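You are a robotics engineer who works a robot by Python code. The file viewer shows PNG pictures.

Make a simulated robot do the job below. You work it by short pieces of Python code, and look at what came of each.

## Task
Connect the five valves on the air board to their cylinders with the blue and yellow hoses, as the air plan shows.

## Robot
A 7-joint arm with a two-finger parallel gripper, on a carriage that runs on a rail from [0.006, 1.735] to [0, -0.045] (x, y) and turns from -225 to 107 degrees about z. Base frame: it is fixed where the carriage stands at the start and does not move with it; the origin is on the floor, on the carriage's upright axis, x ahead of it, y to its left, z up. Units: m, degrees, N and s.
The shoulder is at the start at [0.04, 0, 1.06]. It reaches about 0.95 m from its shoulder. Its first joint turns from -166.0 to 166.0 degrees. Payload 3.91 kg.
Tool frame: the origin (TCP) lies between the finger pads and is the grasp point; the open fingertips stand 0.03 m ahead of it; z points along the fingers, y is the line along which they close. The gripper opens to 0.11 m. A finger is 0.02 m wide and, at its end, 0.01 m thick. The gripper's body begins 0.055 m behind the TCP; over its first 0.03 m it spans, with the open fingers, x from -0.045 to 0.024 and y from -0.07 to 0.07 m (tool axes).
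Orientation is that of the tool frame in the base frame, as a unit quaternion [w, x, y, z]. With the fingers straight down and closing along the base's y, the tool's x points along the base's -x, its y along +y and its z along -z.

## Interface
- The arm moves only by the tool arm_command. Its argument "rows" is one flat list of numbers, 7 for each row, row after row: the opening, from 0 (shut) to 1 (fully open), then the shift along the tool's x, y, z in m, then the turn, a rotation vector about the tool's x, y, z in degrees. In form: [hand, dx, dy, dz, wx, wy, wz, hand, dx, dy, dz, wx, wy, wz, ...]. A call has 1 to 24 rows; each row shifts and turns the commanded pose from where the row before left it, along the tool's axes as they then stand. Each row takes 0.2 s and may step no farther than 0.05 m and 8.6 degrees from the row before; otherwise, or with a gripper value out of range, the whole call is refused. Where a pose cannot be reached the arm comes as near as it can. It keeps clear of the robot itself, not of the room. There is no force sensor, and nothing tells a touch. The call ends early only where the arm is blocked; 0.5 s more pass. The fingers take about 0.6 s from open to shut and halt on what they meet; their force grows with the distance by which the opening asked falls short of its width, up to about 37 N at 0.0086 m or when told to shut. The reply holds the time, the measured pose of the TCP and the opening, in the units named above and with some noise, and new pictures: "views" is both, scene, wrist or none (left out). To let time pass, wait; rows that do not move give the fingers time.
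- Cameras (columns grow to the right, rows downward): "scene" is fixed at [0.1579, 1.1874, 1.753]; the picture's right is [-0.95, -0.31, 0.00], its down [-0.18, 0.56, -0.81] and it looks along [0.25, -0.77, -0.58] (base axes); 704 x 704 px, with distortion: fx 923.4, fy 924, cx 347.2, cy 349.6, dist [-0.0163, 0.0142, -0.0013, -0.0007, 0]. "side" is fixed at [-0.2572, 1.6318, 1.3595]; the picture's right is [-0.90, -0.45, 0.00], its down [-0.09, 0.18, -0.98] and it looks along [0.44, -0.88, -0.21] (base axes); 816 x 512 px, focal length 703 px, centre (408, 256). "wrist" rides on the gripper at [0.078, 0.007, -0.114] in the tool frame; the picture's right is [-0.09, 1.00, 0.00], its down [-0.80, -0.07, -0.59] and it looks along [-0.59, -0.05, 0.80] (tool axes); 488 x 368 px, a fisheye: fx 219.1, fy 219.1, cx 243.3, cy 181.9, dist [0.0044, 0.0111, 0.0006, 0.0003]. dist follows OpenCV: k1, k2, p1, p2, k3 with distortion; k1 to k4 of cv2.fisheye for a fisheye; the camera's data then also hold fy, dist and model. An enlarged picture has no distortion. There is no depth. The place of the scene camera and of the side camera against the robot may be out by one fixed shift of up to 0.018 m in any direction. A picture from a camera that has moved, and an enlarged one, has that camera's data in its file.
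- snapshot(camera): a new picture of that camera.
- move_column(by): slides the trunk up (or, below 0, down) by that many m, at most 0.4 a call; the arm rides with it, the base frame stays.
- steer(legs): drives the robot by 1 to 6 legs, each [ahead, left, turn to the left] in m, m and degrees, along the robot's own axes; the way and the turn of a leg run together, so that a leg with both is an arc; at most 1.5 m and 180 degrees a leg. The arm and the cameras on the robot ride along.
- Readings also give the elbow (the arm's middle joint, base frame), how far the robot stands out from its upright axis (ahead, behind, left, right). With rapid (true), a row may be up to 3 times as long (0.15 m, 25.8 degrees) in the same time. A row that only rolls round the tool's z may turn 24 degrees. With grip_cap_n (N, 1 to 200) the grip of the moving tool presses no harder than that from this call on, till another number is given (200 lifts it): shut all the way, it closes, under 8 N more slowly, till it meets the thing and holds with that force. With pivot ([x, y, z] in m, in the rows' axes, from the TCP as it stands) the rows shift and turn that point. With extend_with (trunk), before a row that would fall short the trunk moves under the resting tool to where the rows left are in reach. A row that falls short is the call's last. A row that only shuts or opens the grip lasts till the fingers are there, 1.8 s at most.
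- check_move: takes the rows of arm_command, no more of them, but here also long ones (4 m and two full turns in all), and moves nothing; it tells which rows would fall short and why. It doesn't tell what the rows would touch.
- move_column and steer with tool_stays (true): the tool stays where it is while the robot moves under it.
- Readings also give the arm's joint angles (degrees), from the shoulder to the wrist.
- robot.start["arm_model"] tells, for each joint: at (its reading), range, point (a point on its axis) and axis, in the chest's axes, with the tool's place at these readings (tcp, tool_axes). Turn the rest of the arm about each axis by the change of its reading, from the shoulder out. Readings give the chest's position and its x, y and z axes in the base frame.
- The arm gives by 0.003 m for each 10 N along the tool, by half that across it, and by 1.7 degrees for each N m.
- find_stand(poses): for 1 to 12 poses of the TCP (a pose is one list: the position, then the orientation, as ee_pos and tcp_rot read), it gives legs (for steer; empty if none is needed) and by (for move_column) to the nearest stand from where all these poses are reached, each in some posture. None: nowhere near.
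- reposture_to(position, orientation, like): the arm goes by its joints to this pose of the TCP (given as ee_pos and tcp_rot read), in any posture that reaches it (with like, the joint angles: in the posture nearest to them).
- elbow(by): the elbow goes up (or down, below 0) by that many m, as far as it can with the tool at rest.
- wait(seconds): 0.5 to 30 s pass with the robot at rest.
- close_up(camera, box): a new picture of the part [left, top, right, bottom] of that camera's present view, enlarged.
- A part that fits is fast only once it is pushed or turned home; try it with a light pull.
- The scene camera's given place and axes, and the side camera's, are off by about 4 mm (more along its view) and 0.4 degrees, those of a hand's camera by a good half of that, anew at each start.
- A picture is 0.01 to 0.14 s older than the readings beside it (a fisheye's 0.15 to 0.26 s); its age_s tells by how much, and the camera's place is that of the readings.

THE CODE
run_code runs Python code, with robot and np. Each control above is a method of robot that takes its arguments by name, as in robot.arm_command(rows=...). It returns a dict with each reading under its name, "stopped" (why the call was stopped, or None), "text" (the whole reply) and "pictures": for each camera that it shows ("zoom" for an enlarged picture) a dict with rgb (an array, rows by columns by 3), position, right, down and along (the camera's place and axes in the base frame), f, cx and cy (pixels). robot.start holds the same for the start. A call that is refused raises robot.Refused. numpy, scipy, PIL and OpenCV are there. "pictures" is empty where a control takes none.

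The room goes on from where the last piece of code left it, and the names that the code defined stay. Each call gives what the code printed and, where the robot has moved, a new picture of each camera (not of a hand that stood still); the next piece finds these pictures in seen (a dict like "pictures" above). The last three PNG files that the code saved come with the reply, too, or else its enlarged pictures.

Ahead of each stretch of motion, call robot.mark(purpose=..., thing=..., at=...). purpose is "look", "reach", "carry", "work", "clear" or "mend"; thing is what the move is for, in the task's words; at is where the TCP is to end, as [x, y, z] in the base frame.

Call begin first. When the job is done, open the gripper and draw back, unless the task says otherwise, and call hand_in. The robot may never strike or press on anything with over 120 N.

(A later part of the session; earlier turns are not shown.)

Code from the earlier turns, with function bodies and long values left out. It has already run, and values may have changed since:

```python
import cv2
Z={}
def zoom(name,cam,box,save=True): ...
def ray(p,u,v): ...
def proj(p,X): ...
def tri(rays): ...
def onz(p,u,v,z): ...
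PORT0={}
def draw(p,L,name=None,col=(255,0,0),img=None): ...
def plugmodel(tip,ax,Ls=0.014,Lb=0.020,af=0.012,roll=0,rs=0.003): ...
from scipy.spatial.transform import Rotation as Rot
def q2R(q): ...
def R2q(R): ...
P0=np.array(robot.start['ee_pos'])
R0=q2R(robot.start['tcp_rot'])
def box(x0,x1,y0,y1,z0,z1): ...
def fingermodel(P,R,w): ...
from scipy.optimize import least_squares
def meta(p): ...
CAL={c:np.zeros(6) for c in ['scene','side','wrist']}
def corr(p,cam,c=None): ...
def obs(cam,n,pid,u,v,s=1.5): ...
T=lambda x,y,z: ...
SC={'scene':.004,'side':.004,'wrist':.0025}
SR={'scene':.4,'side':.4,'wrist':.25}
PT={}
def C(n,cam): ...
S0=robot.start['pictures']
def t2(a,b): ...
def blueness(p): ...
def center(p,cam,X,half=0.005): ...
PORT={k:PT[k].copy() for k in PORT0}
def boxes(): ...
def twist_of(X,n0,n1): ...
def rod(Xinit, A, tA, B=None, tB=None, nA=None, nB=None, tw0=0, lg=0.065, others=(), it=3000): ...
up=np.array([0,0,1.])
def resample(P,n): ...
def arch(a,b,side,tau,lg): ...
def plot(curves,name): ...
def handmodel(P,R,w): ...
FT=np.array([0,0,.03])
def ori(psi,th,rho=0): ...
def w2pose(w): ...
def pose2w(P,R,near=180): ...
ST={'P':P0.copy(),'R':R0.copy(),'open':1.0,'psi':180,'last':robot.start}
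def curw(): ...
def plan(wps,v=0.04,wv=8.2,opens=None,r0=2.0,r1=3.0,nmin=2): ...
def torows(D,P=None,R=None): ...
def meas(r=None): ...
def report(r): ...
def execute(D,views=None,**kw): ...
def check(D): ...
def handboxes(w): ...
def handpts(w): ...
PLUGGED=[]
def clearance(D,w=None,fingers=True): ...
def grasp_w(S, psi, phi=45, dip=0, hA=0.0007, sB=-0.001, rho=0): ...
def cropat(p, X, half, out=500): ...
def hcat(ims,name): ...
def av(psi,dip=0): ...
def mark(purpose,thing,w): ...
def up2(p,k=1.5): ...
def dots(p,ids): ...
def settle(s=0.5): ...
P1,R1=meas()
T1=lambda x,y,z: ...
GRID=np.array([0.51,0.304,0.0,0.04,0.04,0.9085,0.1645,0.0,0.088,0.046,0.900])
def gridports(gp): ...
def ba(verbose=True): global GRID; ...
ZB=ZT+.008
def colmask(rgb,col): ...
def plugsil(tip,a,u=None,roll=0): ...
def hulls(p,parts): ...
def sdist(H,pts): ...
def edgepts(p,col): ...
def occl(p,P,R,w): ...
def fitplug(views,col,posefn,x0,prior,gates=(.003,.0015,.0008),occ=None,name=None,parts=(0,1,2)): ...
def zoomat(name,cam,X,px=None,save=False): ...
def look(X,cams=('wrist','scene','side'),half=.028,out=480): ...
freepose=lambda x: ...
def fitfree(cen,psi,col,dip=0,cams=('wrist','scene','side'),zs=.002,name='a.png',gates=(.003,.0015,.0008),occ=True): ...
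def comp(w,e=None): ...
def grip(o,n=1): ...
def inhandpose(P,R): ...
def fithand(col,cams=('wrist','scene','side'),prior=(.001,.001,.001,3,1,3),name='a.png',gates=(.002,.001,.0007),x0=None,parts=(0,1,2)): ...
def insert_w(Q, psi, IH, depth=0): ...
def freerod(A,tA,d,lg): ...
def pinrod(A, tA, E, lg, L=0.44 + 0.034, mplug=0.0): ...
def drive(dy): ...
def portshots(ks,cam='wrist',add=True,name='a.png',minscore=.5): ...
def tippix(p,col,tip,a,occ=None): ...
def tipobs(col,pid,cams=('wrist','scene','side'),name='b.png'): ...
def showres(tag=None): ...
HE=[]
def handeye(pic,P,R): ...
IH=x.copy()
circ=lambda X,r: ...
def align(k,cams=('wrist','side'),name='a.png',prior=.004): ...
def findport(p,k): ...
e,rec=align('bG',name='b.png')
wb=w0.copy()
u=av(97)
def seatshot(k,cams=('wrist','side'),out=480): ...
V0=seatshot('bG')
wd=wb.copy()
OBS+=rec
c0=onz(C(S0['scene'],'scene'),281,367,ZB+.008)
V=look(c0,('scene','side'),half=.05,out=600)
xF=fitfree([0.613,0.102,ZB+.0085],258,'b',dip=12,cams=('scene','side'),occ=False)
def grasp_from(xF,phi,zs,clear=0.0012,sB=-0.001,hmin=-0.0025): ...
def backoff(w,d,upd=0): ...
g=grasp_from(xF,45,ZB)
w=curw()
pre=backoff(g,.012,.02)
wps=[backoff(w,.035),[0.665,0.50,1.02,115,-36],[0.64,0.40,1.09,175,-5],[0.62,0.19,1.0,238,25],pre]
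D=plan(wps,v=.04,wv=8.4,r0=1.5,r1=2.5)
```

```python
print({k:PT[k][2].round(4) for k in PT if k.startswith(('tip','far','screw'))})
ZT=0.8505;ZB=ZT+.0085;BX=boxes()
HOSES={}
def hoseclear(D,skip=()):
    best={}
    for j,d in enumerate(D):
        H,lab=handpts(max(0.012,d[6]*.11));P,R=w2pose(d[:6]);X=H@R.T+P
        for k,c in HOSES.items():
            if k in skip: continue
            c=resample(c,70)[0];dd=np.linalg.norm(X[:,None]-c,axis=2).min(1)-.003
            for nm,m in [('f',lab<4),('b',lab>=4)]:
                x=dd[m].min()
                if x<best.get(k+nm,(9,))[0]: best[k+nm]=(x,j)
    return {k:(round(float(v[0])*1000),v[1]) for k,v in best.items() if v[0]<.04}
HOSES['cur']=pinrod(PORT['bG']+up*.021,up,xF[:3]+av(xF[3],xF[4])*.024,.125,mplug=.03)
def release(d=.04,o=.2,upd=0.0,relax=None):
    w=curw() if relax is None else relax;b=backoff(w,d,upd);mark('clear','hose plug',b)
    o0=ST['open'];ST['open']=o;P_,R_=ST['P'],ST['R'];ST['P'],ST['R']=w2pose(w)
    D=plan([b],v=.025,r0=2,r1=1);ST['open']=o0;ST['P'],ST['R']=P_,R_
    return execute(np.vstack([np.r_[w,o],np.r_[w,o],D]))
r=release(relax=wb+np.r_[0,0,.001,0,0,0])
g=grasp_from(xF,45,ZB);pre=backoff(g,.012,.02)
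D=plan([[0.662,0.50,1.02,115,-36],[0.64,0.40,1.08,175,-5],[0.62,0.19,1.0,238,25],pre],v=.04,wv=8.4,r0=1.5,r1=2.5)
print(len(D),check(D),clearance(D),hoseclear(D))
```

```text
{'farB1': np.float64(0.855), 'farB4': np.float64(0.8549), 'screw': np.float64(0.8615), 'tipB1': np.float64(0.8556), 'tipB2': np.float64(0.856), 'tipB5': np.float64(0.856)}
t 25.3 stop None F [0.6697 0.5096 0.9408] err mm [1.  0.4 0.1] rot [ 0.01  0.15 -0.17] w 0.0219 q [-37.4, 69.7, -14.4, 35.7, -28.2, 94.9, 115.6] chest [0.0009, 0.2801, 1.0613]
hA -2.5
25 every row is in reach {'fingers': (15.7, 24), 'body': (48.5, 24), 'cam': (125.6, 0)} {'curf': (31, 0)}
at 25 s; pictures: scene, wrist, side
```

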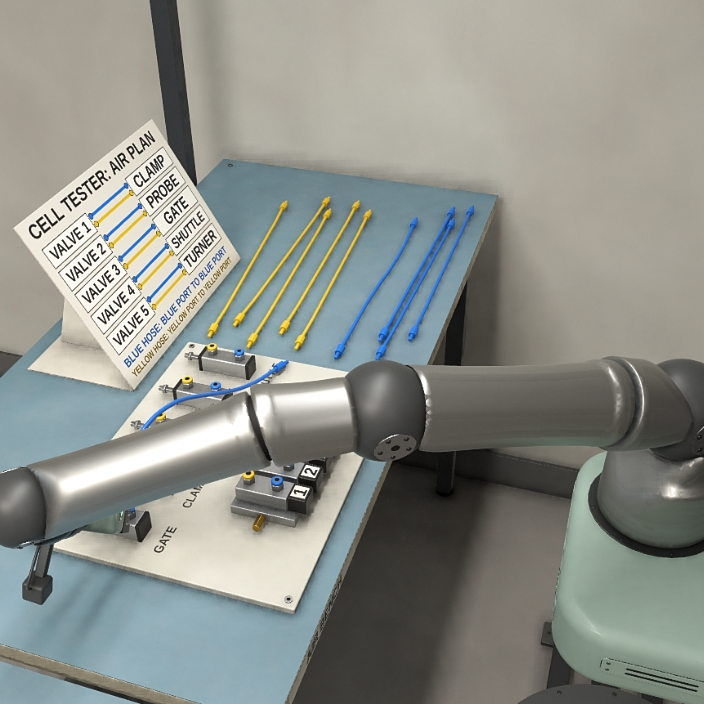

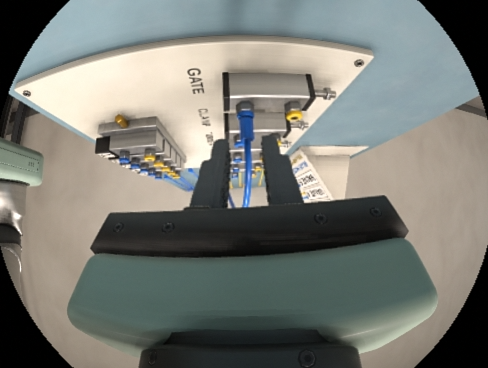

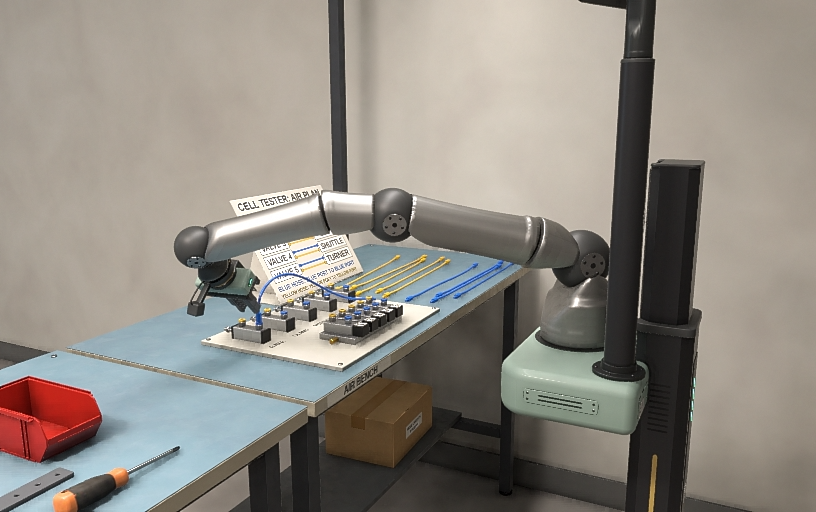

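```python
xF=fitfree(xF[:3],xF[3],'b',dip=xF[4],cams=('scene','side'),occ=False,name=None)
g=grasp_from(xF,45,ZB);pre=backoff(g,.012,.02)
D=plan([[0.662,0.50,1.02,122,-35],[0.64,0.40,1.07,170,-10],[0.62,0.19,0.99,228,19],pre],v=.042,wv=8.45,r0=1.5,r1=2.5)
print(len(D),check(D),clearance(D),hoseclear(D))
mark('reach','free end of the blue hose',g)
r=execute(D);r=settle()
xF=fitfree(xF[:3],xF[3],'b',dip=xF[4])
```

```text
plug centre [0.6163 0.104  0.8676] psi,dip,roll [257.4549  11.9747   1.278 ] sd [0.1396 0.2249 0.181 ] [0.4435 0.4038 1.8977]
hA -2.5
24 every row is in reach {'fingers': (15.9, 23), 'body': (49.0, 23), 'cam': (122.3, 0)} {'curf': (31, 0)}
t 30.7 stop None F [0.6178 0.1097 0.8962] err mm [0.4 0.9 0.4] rot [ 0.1 -0.2 -0.1] w 0.0219 q [12.7, 47.7, 13.2, 82.1, -47.1, 66.4, -54.8] chest [0.001, 0.2801, 1.0609]
t 31.2 stop None F [0.6179 0.1098 0.8965] err mm [0.5 1.  0.7] rot [ 0.1 -0.2 -0.1] w 0.0219 q [12.7, 47.7, 13.2, 82.1, -47.1, 66.4, -54.8] chest [0.001, 0.2801, 1.0609]
plug centre [0.6165 0.1026 0.8669] psi,dip,roll [258.6157  11.6841  -0.212 ] sd [0.0605 0.1092 0.0875] [0.2227 0.2656 1.7021]
at 31 s; pictures: scene, wrist, side, a.png
```

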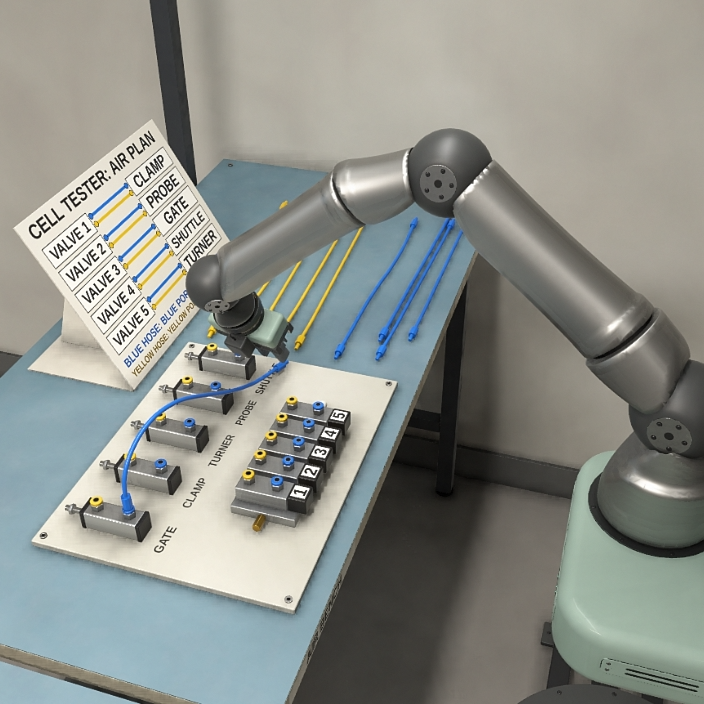

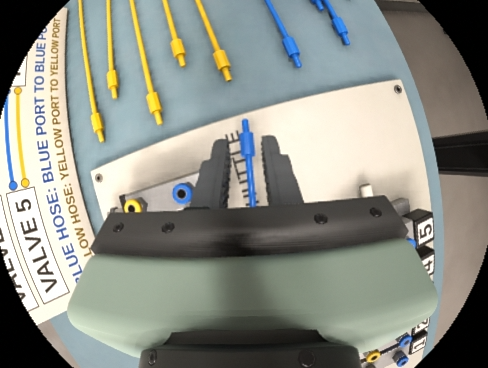

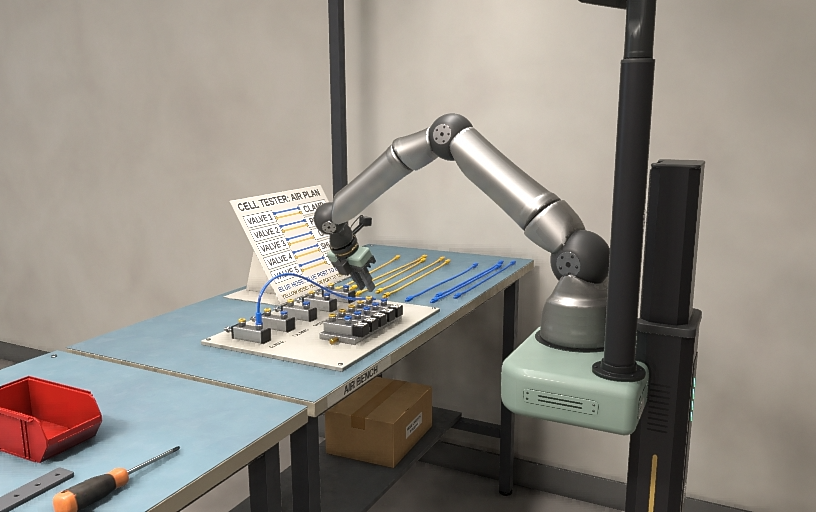

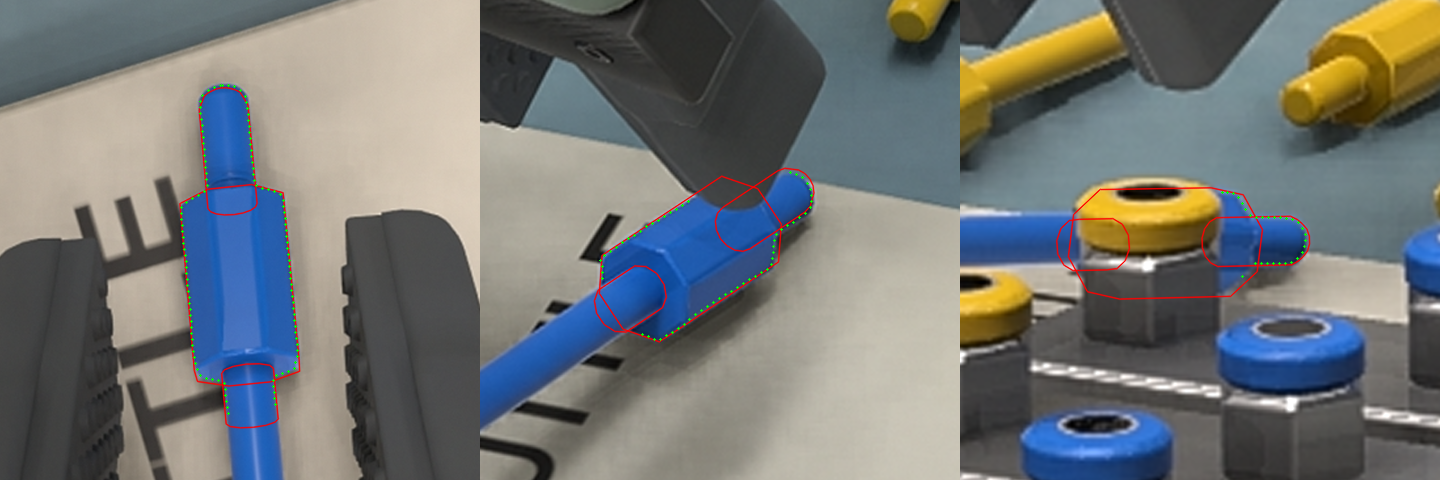

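```python
OBS+=portshots(['bS'],name='b.png')
def cmdpose(): return ST['P'].copy(),ST['R'].copy()
HEm=np.mean(HE,0)
def campose():
    pic=robot.snapshot(camera='wrist')['pictures']['wrist'];B=np.stack([pic['right'],pic['down'],pic['along']],1);U,_,Vt=np.linalg.svd(B);B=U@Vt
    R=B@Rot.from_rotvec(HEm[3:]).as_matrix().T;return pic['position']-R@HEm[:3],R
print('cam-derived minus commanded',(campose()[0]-ST['P'])*1000)
def pick(g,col,xF,o=None,v=.014,cams=('wrist','scene','side'),via=.010):
    global IH
    o=ST['open'] if o is None else o
    D=plan([backoff(g,via*.4,via*.7),g],v=v,opens=[o,o],r0=1.2,r1=2.5)
    D=np.vstack([D,np.r_[g,o],np.r_[g,0]]);execute(D);settle()
    P,R=cmdpose();a=R.T@av(xF[3],xF[4]);IH=np.r_[R.T@(xF[:3]-P),np.degrees(np.arctan2(a[0],a[2])),0,0];IH[1]=0;print('expected',IH[:3]*1000,IH[3:])
    IH=fithand(col,cams=cams,prior=(.0008,.0005,.0008,1.5,.7,2))
g=grasp_from(xF,45,ZB);pick(g,'b',xF)
```

```text
bS off mm [-0.34 -0.46] score 1.14 | 
cam-derived minus commanded [0.9575 0.0195 0.8961]
hA -1.9
t 32.9 stop None F [0.6169 0.1021 0.8667] err mm [0.7 1.2 1. ] rot [ 0.16 -0.2  -0.26] w 0.0107 q [12.7, 50.0, 12.1, 83.2, -48.9, 62.9, -53.6] chest [0.001, 0.2801, 1.0609]
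t 33.4 stop None F [0.617  0.102  0.8667] err mm [0.8 1.1 1. ] rot [ 0.16 -0.2  -0.26] w 0.0107 q [12.7, 50.0, 12.1, 83.2, -48.9, 62.9, -53.6] chest [0.001, 0.2801, 1.0609]
expected [-0.746   0.     28.0181] [45.  0.  0.]
in hand [ 0.7261 -1.8983 31.562 ] [48.584   0.885   0.0535] sd [0.1149 0.0735 0.2072] [0.6179 0.2784 1.7636] tip [0.6134 0.077  0.8623] axis [-0.2144 -0.966  -0.1444]
at 33 s; pictures: scene, wrist, side, b.png, a.png
```

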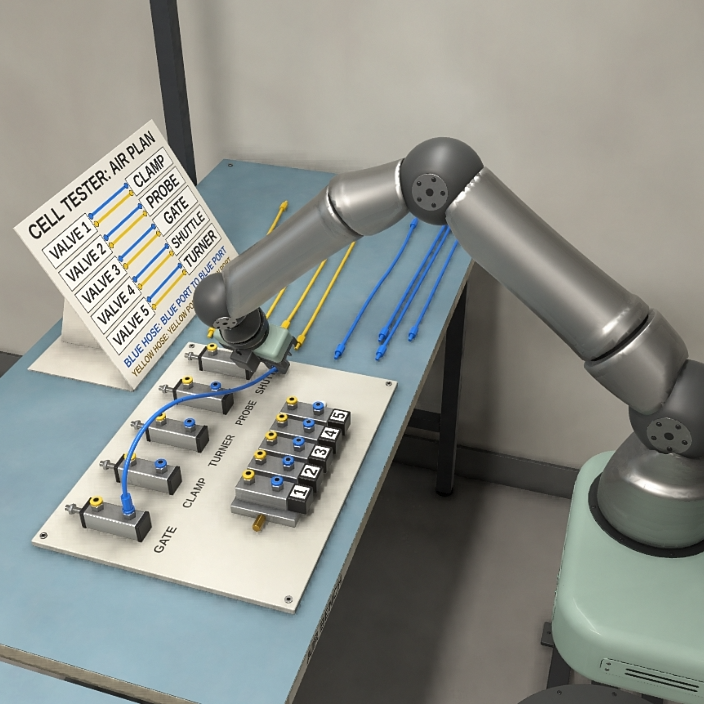

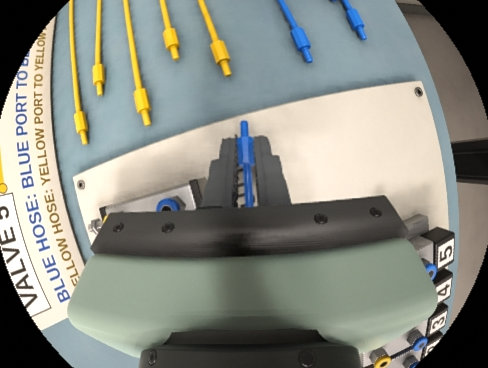

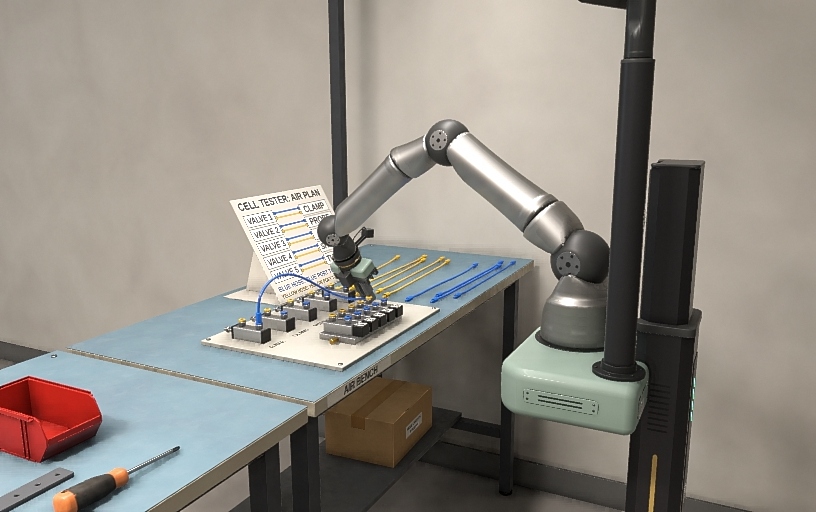

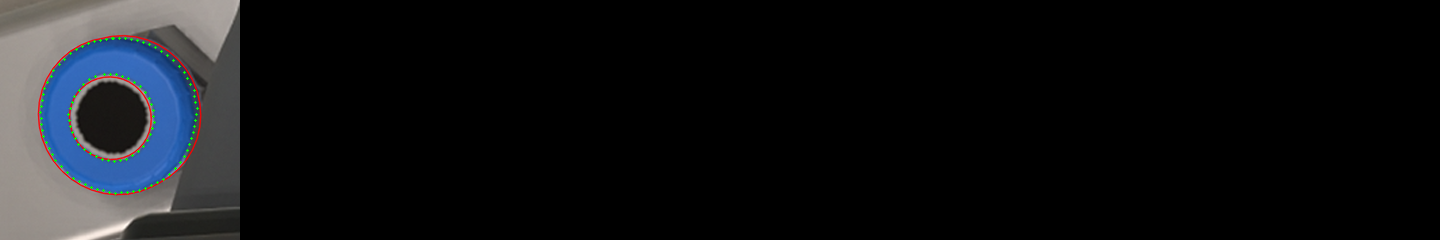

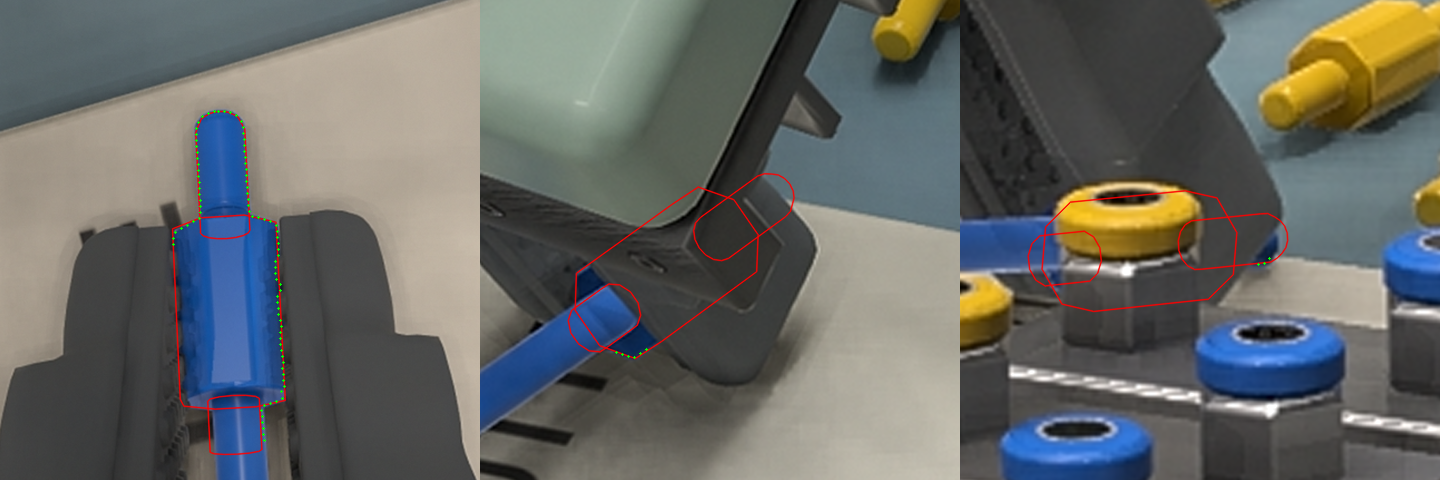

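```python
def raw(r=None):
    r=ST['last'] if r is None else r
    return np.array(r['ee_pos']),q2R(r['tcp_rot'])
handeye(robot.snapshot(camera='wrist')['pictures']['wrist'],*raw())
HEm=np.mean(HE,0);HEm[:3]=[.0776,.007,-.1138];print(np.array(HE),HEm)
OFF=np.array([.0007,.0006,.0007,0.1*np.pi/180,-0.1*np.pi/180,-0.1*np.pi/180])
def meas(r=None):
    M=Rot.from_rotvec(OFF[3:]).as_matrix();return ST['P']+OFF[:3],M@ST['R']
def report(r):
    P,R=raw(r); dF=(P+R@FT)-(ST['P']+ST['R']@FT)
    print('t',r['time_s'],'stop',r['stopped'],'F',P+R@FT,'err mm',np.round(dF*1000,1),'rot',np.round(np.degrees(Rot.from_matrix(R@ST['R'].T).as_rotvec()),2),'w',r['width'],'q',r['joint angles'],'chest',r['chest position'])
def updoff(gain=.3):
    global OFF
    d=[np.r_[P-ST['P'],Rot.from_matrix(R@ST['R'].T).as_rotvec()] for P,R in (raw(),campose())]
    OFF=OFF+gain*(.6*d[0]+.4*d[1]-OFF);print('OFF',(OFF[:3]*1000).round(2),np.degrees(OFF[3:]).round(2),'cam',(d[1][:3]*1000).round(1))
def setpose(p,P,R):
    B=R@Rot.from_rotvec(HEm[3:]).as_matrix();p['position']=P+R@HEm[:3];p['right'],p['down'],p['along']=B[:,0],B[:,1],B[:,2];return p
def zoomat(name,cam,X,px=None,save=False):
    base=setpose(meta(S0[cam]),*meas()) if cam=='wrist' else S0[cam]
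    c=proj(corr(base,cam),X)[0];H,W=S0[cam]['rgb'].shape[:2]
    px=px or W/6; hw=px/2; hh=hw*(H/W if cam=='side' else 1)
    c=np.clip(c,[hw,hh],[W-hw,H-hh])
    zoom(name,cam,[int(c[0]-hw),int(c[1]-hh),int(c[0]+hw),int(c[1]+hh)],save); Z[name]['cam']=cam
    if cam=='wrist': setpose(Z[name],*meas())
    return C(name,cam)
for i,ob in enumerate(OBS):
    if ob[0]=='wrist' and not isinstance(ob[2],str):
        P_,R_=(P0,R0) if abs(ob[1]['position'][0]-0.1582)<3e-3 else (P1,R1)
        OBS[i]=(ob[0],setpose(dict(ob[1]),P_,R_),ob[2],ob[3],ob[4])
    elif ob[0]!='wrist' and not isinstance(ob[2],str): OBS[i]=ob[:4]+(6,)
import inspect
NZ=np.r_[[.0005]*3,[.0025]*3]
def ba(verbose=True):
    global GRID
    ids=sorted({o[2] for o in OBS if isinstance(o[2],str) and o[2] not in PORT0})
    for i in ids:
        if i not in PT: PT[i]=tri([ray(corr(o[1],o[0]),*o[3]) for o in OBS if isinstance(o[2],str) and o[2]==i])[0]
    cams=['scene','side','wrist'];groups={}
    for o in OBS: groups.setdefault((o[0],o[1]['f'],o[1]['cx'],o[1]['cy'],tuple(o[1]['position']),isinstance(o[2],str)),[]).append(o)
    wp=sorted({k[4] for k in groups if k[0]=='wrist' and k[5]});n0=32;n1=n0+6*len(wp)
    def res(x,full=False):
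        Cc={c:x[6*i:6*i+6] for i,c in enumerate(cams)}; sh=x[18:21]; pts=dict(zip(ids,x[n1:].reshape(-1,3)));pts.update(gridports(x[21:32]))
        nz=dict(zip(wp,x[n0:n1].reshape(-1,6)));r=[];info=[];cache={}
        for key,g in groups.items():
            ck=(key[0],key[4],key[5])
            if ck not in cache:
                q=corr(g[0][1],key[0],Cc[key[0]])
                if key[0]=='wrist' and key[5]:
                    n=nz[key[4]];M=Rot.from_rotvec(n[3:]).as_matrix();tc=q['position']+q['along']*.135
                    q['position']=tc+n[:3]+M@(q['position']-tc)
                    for a in ['right','down','along']: q[a]=M@q[a]
                cache[ck]=q
            q=dict(g[0][1]);q.update({a:cache[ck][a] for a in ['position','right','down','along']})
            e=proj(q,[pts[o[2]] if isinstance(o[2],str) else o[2] for o in g])-np.array([o[3] for o in g])
            r+=list((e/np.array([o[4] for o in g])[:,None]).ravel())
            if full: info+=[(o[0],o[2],ee,o[4]) for o,ee in zip(g,e)]
        for c in cams:
            r+=list((Cc[c][:3]-(0 if c=='wrist' else sh))/SC[c])+list(Cc[c][3:]/np.radians(SR[c])*1.3)
        r+=list(sh/.012)
        r+=list((x[n0:n1].reshape(-1,6)/NZ).ravel())
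        return (info,nz) if full else np.array(r)
    x0=np.concatenate([CAL[c] for c in cams]+[np.zeros(3),GRID,np.zeros(6*len(wp))]+[PT[i] for i in ids])
    s=least_squares(res,x0,x_scale=1e-3,loss='soft_l1',max_nfev=25)
    for i,c in enumerate(cams): CAL[c]=s.x[6*i:6*i+6]
    GRID=s.x[21:32];PT.update(dict(zip(ids,s.x[n1:].reshape(-1,3))));PT.update(gridports(GRID));PORT.update(gridports(GRID))
    sg=np.sqrt(np.diag(np.linalg.inv(s.jac.T@s.jac)))
    if verbose:
        for c in cams: print(c,CAL[c][:3]*1000,np.degrees(CAL[c][3:]))
        print('cost',s.cost,len(s.fun));print('grid',GRID*1000,'\n sd',sg[21:32]*1000)
        info,nz=res(s.x,True)
        for c,i,e,sg_ in info:
            if np.abs(e).max()>2.5*sg_: print('  ',c,i,e)
        for k,n in nz.items(): print('  nuis',np.round(k,2),(n[:3]*1000).round(1),np.degrees(n[3:]).round(2))
ba();print({k:PT[k][2].round(4) for k in PT if k.startswith(('tip','far','screw'))})
IH=np.r_[-.0003,0,.0295,45,0,0];IH=fithand('b',cams=('wrist',),prior=(.0007,.0005,.0007,1.5,.7,2))
```

```text
[[ 0.0763  0.0061 -0.1137 -0.4825 -0.5249  1.5948]
 [ 0.0779  0.0069 -0.1143 -0.4839 -0.5293  1.5957]
 [ 0.0764  0.0078 -0.1135 -0.4791 -0.5281  1.5986]
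 [ 0.0769  0.0068 -0.1136 -0.4813 -0.5288  1.5943]
 [ 0.0794  0.0056 -0.1131 -0.479  -0.5261  1.5949]] [ 0.0776  0.007  -0.1138 -0.4812 -0.5274  1.5957]
scene [-0.7432 -9.7883 -9.7042] [-0.238  -0.0904  0.377 ]
side [ 1.2918 -7.6724 -8.53  ] [-0.0352 -0.1253  0.0702]
wrist [-2.1626  0.5388  4.4596] [ 0.078   0.0379 -0.0325]
cost 31.498279044508333 327
grid [509.6838 302.9983  -4.11    39.9644  39.8257 910.2442 163.959   -0.2378  87.9528  45.9478 902.0386] 
 sd [0.4007 0.5085 1.1196 0.0858 0.1559 0.3872 0.2802 0.2751 0.1153 0.1662 0.4167]
  nuis [ 0.16 -0.37  1.28] [-0.1 -0.2 -0.2] [0.01 0.03 0.01]
  nuis [ 0.54 -0.13  1.06] [-0.   0.  -0.5] [-0.03  0.03 -0.02]
  nuis [0.6  0.13 1.06] [-0.3  0.4  0.1] [ 0.06  0.12 -0.05]
  nuis [0.61 0.41 1.06] [-0.   0.7 -0.8] [ 0.  -0.   0.1]
  nuis [0.61 0.12 1.06] [-0.2 -0.2 -0.1] [-0.    0.01 -0.01]
  nuis [0.66 0.64 0.98] [ 0.3  0.1 -0.1] [ 0.01 -0.02  0.01]
{'farB1': np.float64(0.8562), 'farB4': np.float64(0.8562), 'screw': np.float64(0.8613), 'tipB1': np.float64(0.8558), 'tipB2': np.float64(0.856), 'tipB5': np.float64(0.856)}
in hand [-5.557  -0.5147 38.7612] [53.4903  0.1778  0.0086] sd [0.6489 0.0731 1.323 ] [1.3986 0.2025 1.9963] tip [0.6125 0.0779 0.8546] axis [-0.2017 -0.9777 -0.0578]
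at 33 s; pictures: a.png
```

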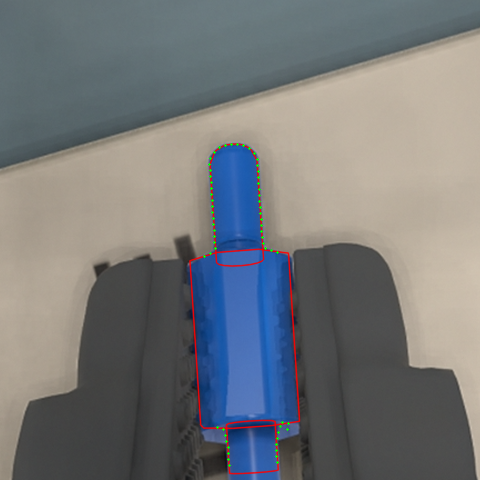

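```python
def plugsil(tip,a,u=None,roll=0):
    a=a/np.linalg.norm(a)
    if u is None: u=up if abs(a[2])<.9 else np.array([0,1.,0])
    s=np.cross(a,u);s/=np.linalg.norm(s);u=np.cross(s,a)
    ring=lambda d,r,n,o:tip-a*d+r*(np.cos(o+2*np.pi*np.arange(n)/n)[:,None]*s+np.sin(o+2*np.pi*np.arange(n)/n)[:,None]*u)
    R8=.0059/np.cos(np.pi/8);o=np.pi/8+roll
    return [np.vstack([ring(0,.0015,16,0),ring(.0005,.0022,16,0),ring(.0018,.0028,16,0),ring(.014,.0028,16,0)]),np.vstack([ring(.014,R8-.0005,8,o),ring(.0145,R8,8,o),ring(.0335,R8,8,o),ring(.034,R8-.0005,8,o)]),np.vstack([ring(.034,.0029,12,0),ring(.040,.0029,12,0)])]
def fitplug(views,col,posefn,x0,prior,gates=(.003,.0015,.0008),occ=None,name=None,parts=(0,1,2)):
    x=np.array(x0,float);E=[edgepts(p,col) for p in views];nv=len(views)
    if occ is not None: E=[e[sdist(occl(p,*occ),e)>0.0008*p['f']/np.linalg.norm(occ[0]-p['position'])] for e,p in zip(E,views)]
    rob=lambda r:np.sign(r)*np.sqrt(np.log1p(r*r))
    sh=np.zeros(3*nv);ps=np.tile([.00015,.0003,.0003],nv)
    if nv==1: ps[1:]=.00005
    for gate in gates:
        tip,a,u,roll=posefn(x);mm=[np.linalg.norm(tip-p['position'])/p['f'] for p in views];sel=[]
        for e,p,k,s_ in zip(E,views,mm,sh.reshape(-1,3)):
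            e_=e-s_[1:]/k;S=plugsil(tip,a,u,roll);H=hulls(p,S);d=sdist(H,e_)*k;dp=sdist([H[i] for i in parts],e_)*k
            hb=hulls(p,[plugsil(tip-a*.006,a,u,roll)[2]]);sel.append(e[(np.abs(d)<gate)&(dp<d+1e-4)&(sdist(hb,e_)*k>gate)])
        def res(x):
            S=plugsil(*posefn(x[:-3*nv]));r=[rob((sdist(hulls(p,S),e-b[1:]/k)*k-b[0])/.00025)/np.sqrt(max(len(e),25)/25) for e,p,k,b in zip(sel,views,mm,x[-3*nv:].reshape(-1,3))]
            return np.concatenate(r+[(x[:-3*nv]-x0)/prior,x[-3*nv:]/ps])
        sc_=np.r_[np.minimum(prior,[.001 if q<.03 else 1 for q in prior]),[.0002]*3*nv];xs=np.r_[x,sh]
        s=least_squares(lambda z:res(xs+z*sc_),np.zeros(len(xs)),jac=lambda z:np.stack([(res(xs+(z+.03*e)*sc_)-res(xs+(z-.03*e)*sc_))/.06 for e in np.eye(len(z))],1),max_nfev=12)
        xx=xs+s.x*sc_;x=xx[:-3*nv];sh=xx[-3*nv:]
    ims=[]
    for e,p in zip(sel,views):
        im=p['rgb'].copy()
        for h_ in hulls(p,plugsil(*posefn(x))): cv2.polylines(im,[np.round(h_*16).astype(np.int32)],True,(255,0,0),1,cv2.LINE_AA,4)
        for q in e[::3]: cv2.circle(im,tuple(np.round(q).astype(int)),1,(0,255,0),-1)
        ims.append(im)
    if name: hcat(ims,name)
    return x,np.sqrt(np.diag(np.linalg.inv(s.jac.T@s.jac)))[:len(x)]*sc_[:len(x)]
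P,R=meas();IH=np.r_[R.T@(xF[:3]-P),45,0,0];print(IH);IH[1]=0
IH=fithand('b',cams=('wrist',),prior=(.0006,.0005,.0006,1,.7,2))
def carrywps(k,psi,hover=.006):
    return insert_w(PORT[k]-OFF[:3],psi,IH,-hover)
hov=carrywps('b3',235);w=curw()
D=plan([w+np.r_[0,.004,.03,0,-5,0],[0.585,0.17,0.99,250,-10],[0.525,0.275,0.985,239,-41],hov+np.r_[0,0,.015,0,0,0],hov],v=.028,wv=8,r1=4)
print(len(D),check(D),clearance(D[2:]))
```

```text
[-0.0005  0.0006  0.029  45.      0.      0.    ]
in hand [-0.7717 -0.1851 28.8509] [45.4476 -0.0727  0.0015] sd [0.2739 0.0883 0.514 ] [0.8328 0.2452 1.9919] tip [0.6127 0.0797 0.8622] axis [-0.1937 -0.9611 -0.1969]
17 every row is in reach {'fingers': (21.0, 14), 'body': (70.5, 14), 'cam': (92.5, 14)}
at 33 s; pictures: scene, wrist, side, a.png
```

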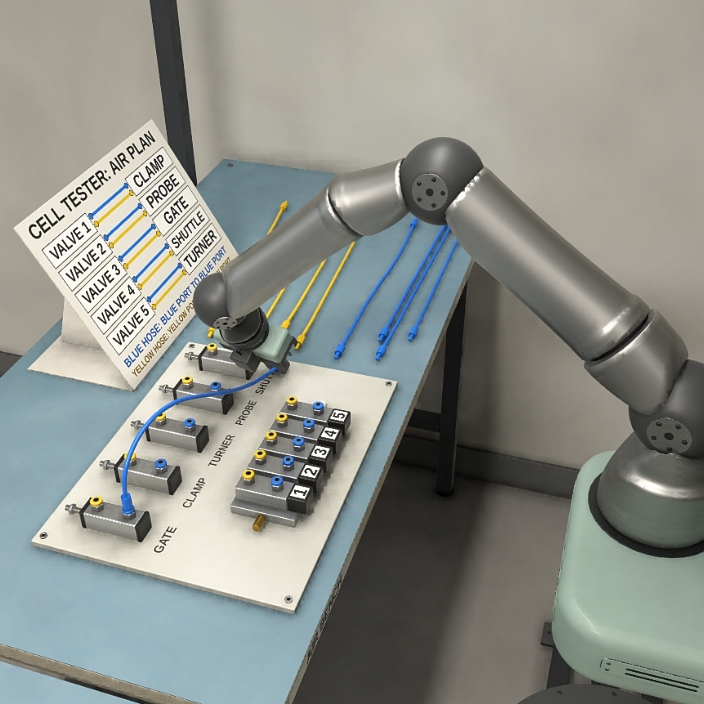

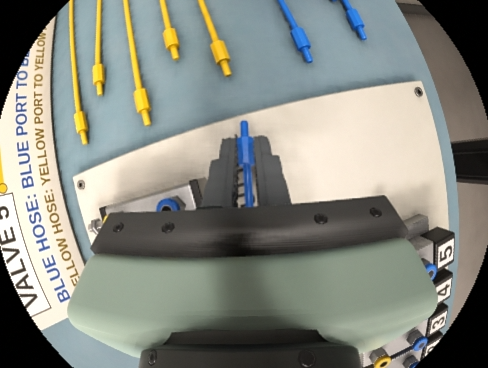

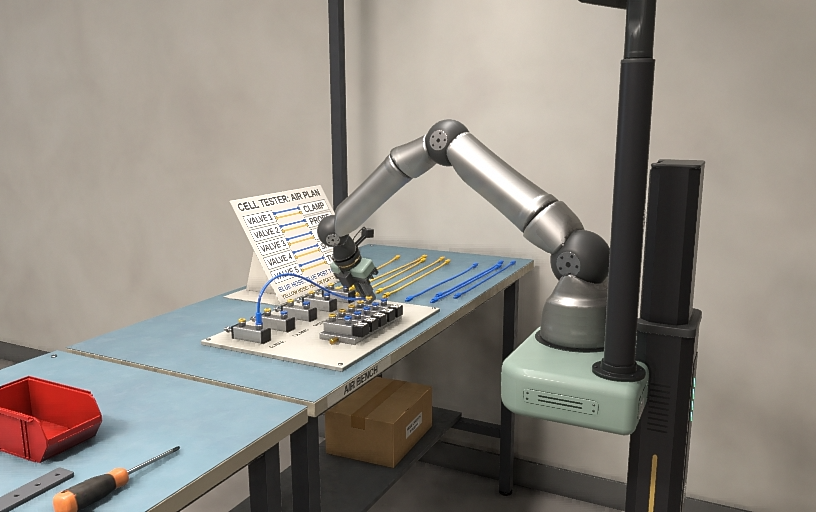

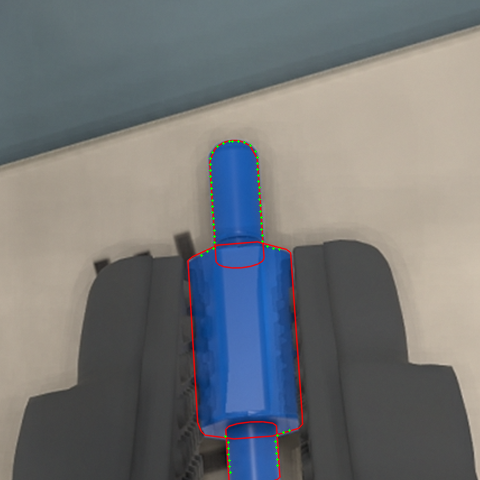

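```python
mark('carry','free end of the blue hose',hov)
r=execute(D);r=settle();updoff()
e,rec=align('b3',cams=('wrist','scene','side'))
x=fithand('b',name='b.png',prior=(.001,.0005,.001,2.5,.7,2))
```

```text
t 37.1 stop None F [0.5098 0.3014 0.938 ] err mm [ 0.8 -1.3 -0.2] rot [-0.13  0.25  0.05] w 0.0107 q [68.7, 39.8, 62.8, 128.0, 27.8, 17.2, -98.1] chest [0.0011, 0.2801, 1.0609]
t 37.6 stop None F [0.5098 0.3012 0.9381] err mm [ 0.8 -1.5 -0. ] rot [-0.23  0.2   0.01] w 0.0107 q [68.7, 39.8, 62.8, 128.0, 27.8, 17.2, -98.1] chest [0.001, 0.2801, 1.0609]
OFF [0.89 0.03 0.45] [ 0.02 -0.01 -0.08] cam [ 2.1 -1.2 -0.4]
wrist port [0.74 0.92] 0.94 tip [ 0.09 -0.03] -0.03
scene port [-0.07 -0.11] 1.02 tip [0.28 1.01] -0.08
side port [ 0.12 -0.38] 0.63 tip [ 0.51 -0.47] 0.03
predicted port-tip [-0.2178  0.5759 -5.7553] measured [-0.2629  1.3704 -4.9338] sd [0.1029 0.1515 0.188 ] res [-0.5  0.3  0.5  2.8  0.1 -1.9] axis [ 0.0001  0.0003 -1.    ]
in hand [-0.6029 -0.1757 28.0995] [44.7053  0.0964  0.4967] sd [0.2396 0.2215 0.2226] [0.4048 0.2216 1.8397] tip [0.5096 0.3022 0.9164] axis [ 0.0051  0.0126 -0.9999]
at 38 s; pictures: scene, wrist, side, a.png, b.png
```

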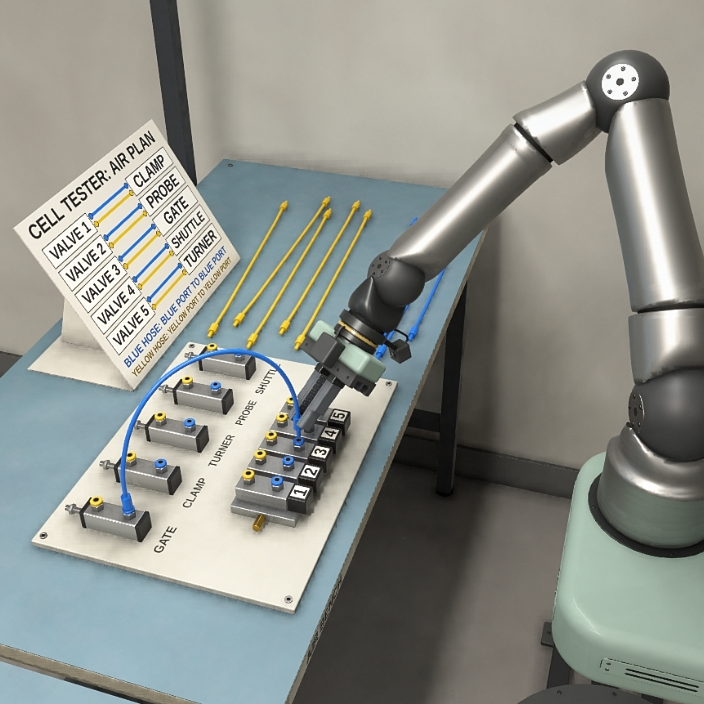

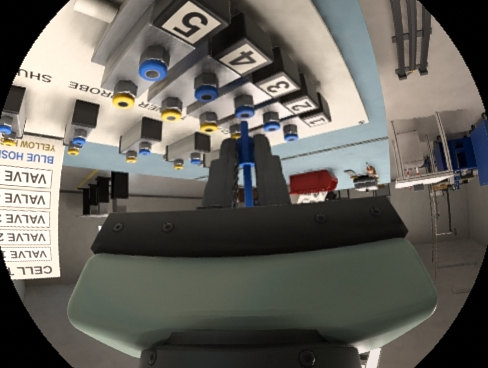

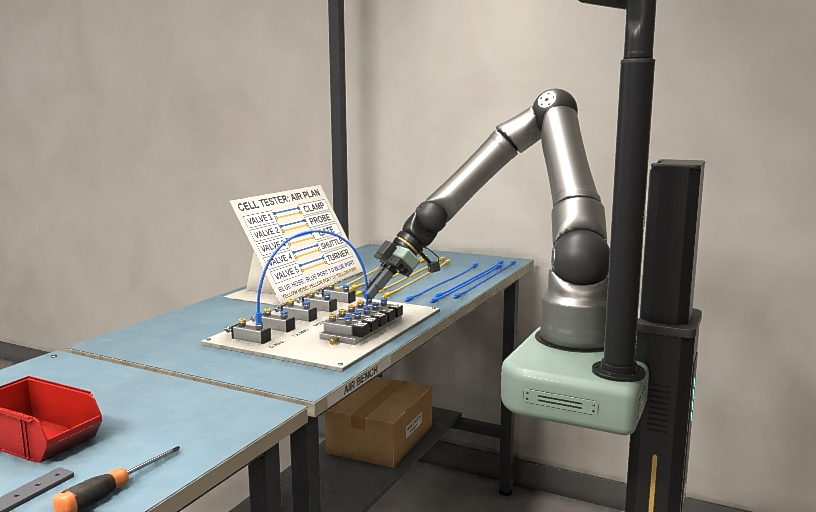

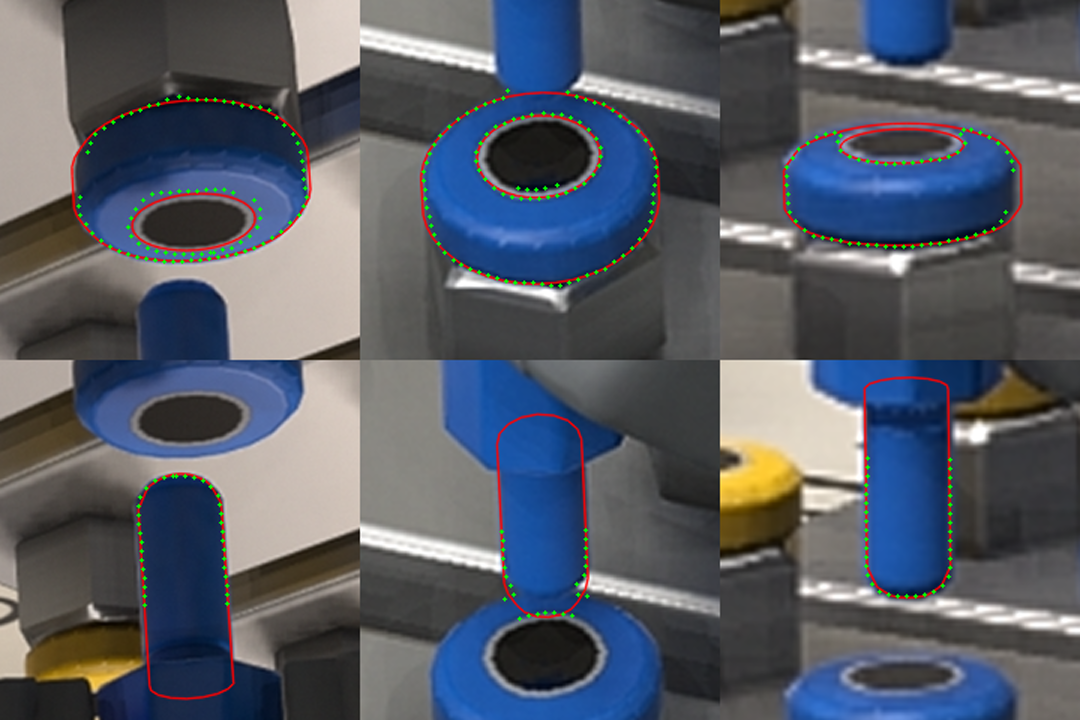

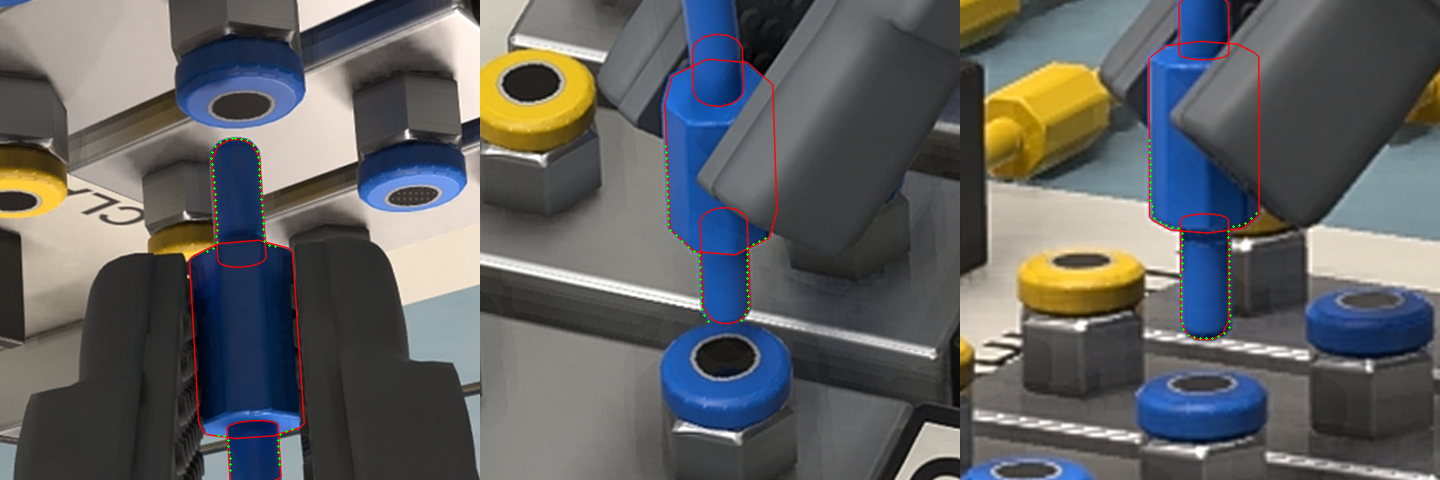

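```python
def insert(k,e,label,press=.018,cams=('wrist','side'),name='a.png'):
    w0=curw();w0[:2]+=e[:2];w0[2]+=e[2];u=av(w0[3])   # w0: tip level with the collar
    dn=lambda d,f=0:w0+np.r_[-up*d-u*f,0,0,0]
    mark('work',label,dn(.0133))
    r=execute(plan([dn(-.0015),dn(.007)],v=.0045,r0=1,r1=1))
    P,R=raw();dz=(P-ST['P']-OFF[:3])[2]
    if dz>.0035: print('did not enter');return w0
    D=np.array([np.r_[dn(d,f),0] for d,f in [(.011,.0007),(.015,.0016),(press,.0022),(press,.0022),(.014,.0005),(.0108,-.0005)]])
    r=execute(D);r=settle()
    V=seatshot(k,cams);hcat([v['rgb'] for v in V],name);return w0
OBS+=[rec[0],rec[2],rec[4]]
e[2]=-.0053
w0=insert('b3',e,'blue hose plug into valve 3 blue port',cams=('wrist','scene','side'))
```

```text
t 38.7 stop None F [0.51   0.3041 0.9273] err mm [1.3 0.  1.5] rot [-0.01  0.02  0.05] w 0.0107 q [68.1, 41.8, 62.2, 128.3, 27.2, 15.4, -98.9] chest [0.0009, 0.2802, 1.0609]
t 40.2 stop None F [0.5105 0.3039 0.9193] err mm [ 2.1  0.2 -2.8] rot [-0.18 -0.01 -0.17] w 0.0107 q [67.6, 42.7, 61.6, 128.6, 26.6, 14.3, -99.0] chest [0.0015, 0.2803, 1.0605]
t 40.7 stop None F [0.5104 0.304  0.9192] err mm [ 1.9  0.4 -2.8] rot [-0.23  0.2   0.01] w 0.0107 q [67.5, 42.6, 61.5, 128.5, 26.6, 14.3, -98.9] chest [0.0015, 0.2802, 1.0608]
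at 41 s; pictures: scene, wrist, side, a.png
```

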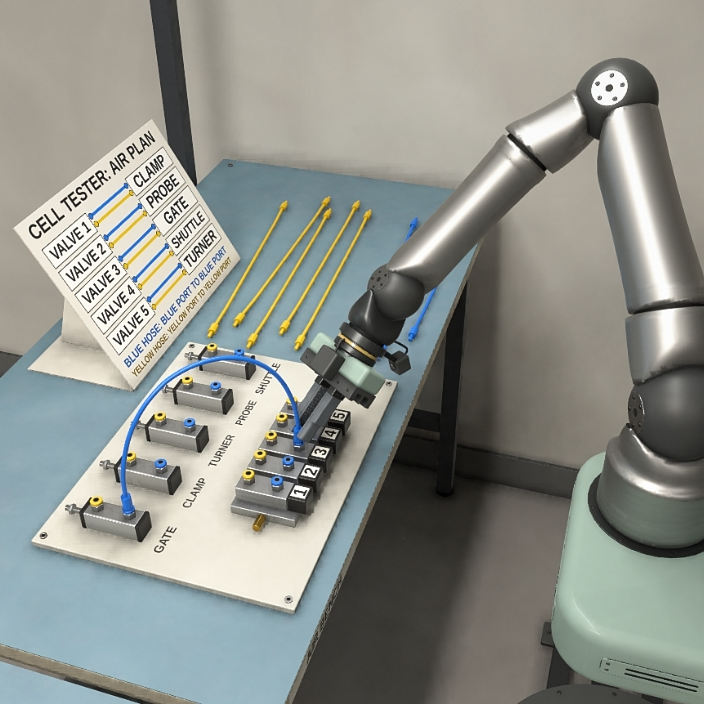

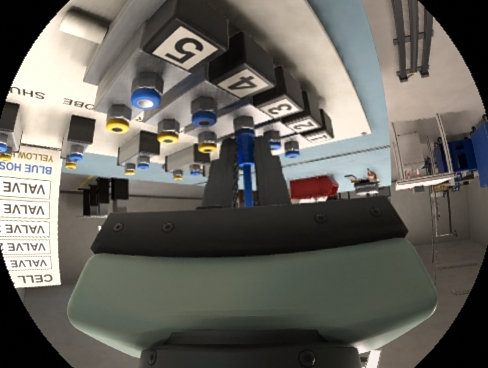

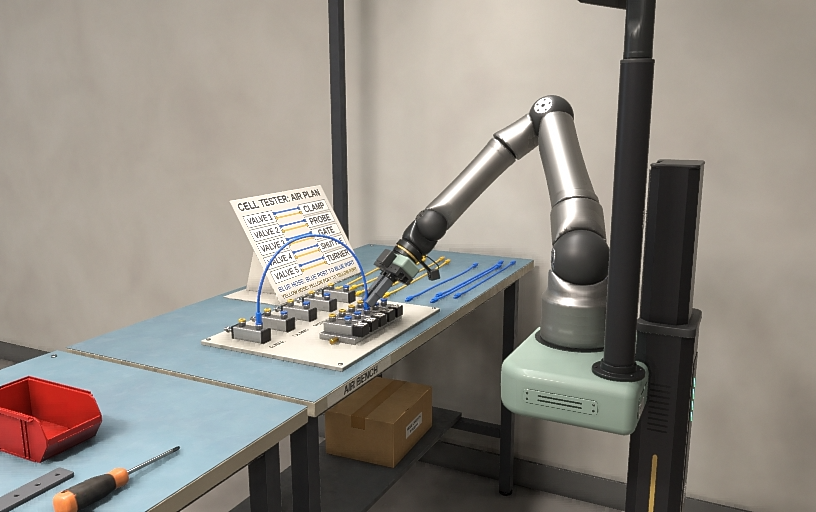

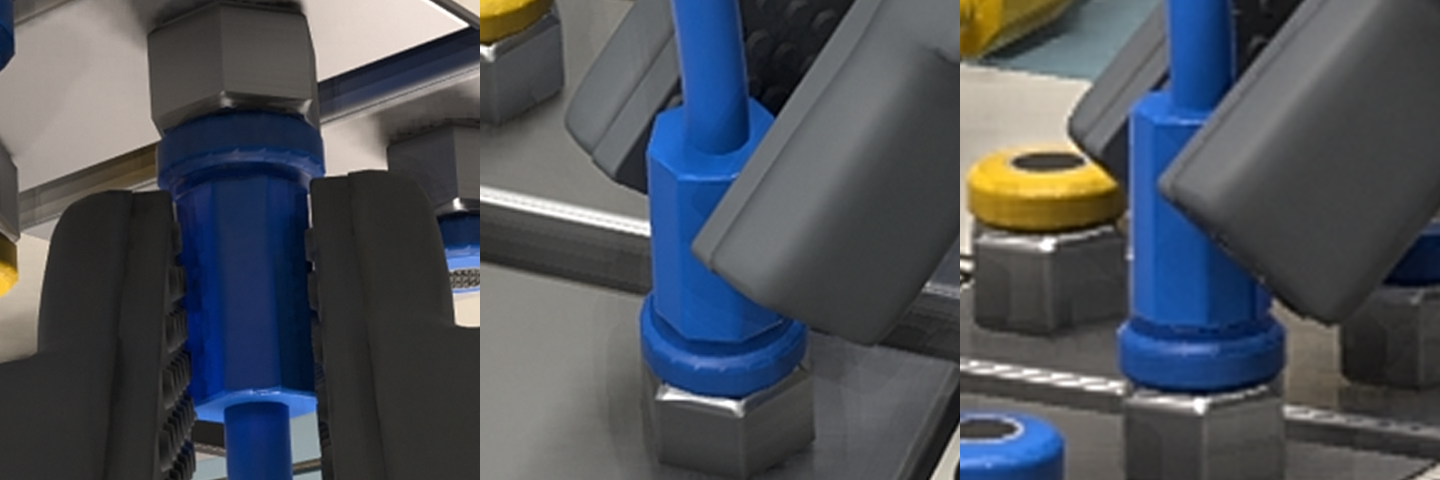

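```python
PLUGGED.append('b3');del HOSES['cur']
HOSES['bG']=arch('b3','bG',1,0,.125)[0][1:-1]
def showhoses(name='c.png'):
    zoom('t1','scene',[30,290,430,620],False);zoom('t2','side',[190,190,470,365],False)
    hcat([draw(C('t1','scene'),list(HOSES.values())),draw(C('t2','side'),list(HOSES.values()))],name)
r=release(relax=w0+np.r_[0,0,-.013,0,0,0])
showhoses()
t_=np.array([0.6139,0.0377,ZT+.006])
xF=fitfree(t_-av(93.4)*.024,93.4,'y',cams=('scene','side'),occ=False,zs=.0005)
g=grasp_from(xF,46,ZT);pre=backoff(g,.012,.02)
D=plan([[0.50,0.235,1.0,212,-30],[0.555,0.10,1.01,160,2],[0.60,0.015,0.95,115,31],pre],v=.042,wv=8.45,r0=1.5,r1=2.5)
print(g,len(D),check(np.vstack([D,np.r_[g,.2]])),clearance(D),hoseclear(D))
```

```text
t 43.0 stop None F [0.4924 0.2808 0.9477] err mm [ 0.   0.1 -0.2] rot [ 0.03 -0.19 -0.12] w 0.0222 q [75.2, 38.7, 65.4, 129.5, 26.6, 20.2, -99.0] chest [0.001, 0.2801, 1.0609]
plug centre [0.6146 0.0142 0.8566] psi,dip,roll [91.6074  1.4625  3.3306] sd [0.4035 0.747  0.371 ] [0.4496 0.521  2.89  ]
hA 1.0
[ 0.6145  0.016   0.8585 91.6074 42.5375  0.    ] 22 every row is in reach {'fingers': (30.0, 21), 'body': (72.7, 21), 'cam': (124.8, 0)} {'bGf': (24, 0)}
at 43 s; pictures: scene, wrist, side, c.png, a.png
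```

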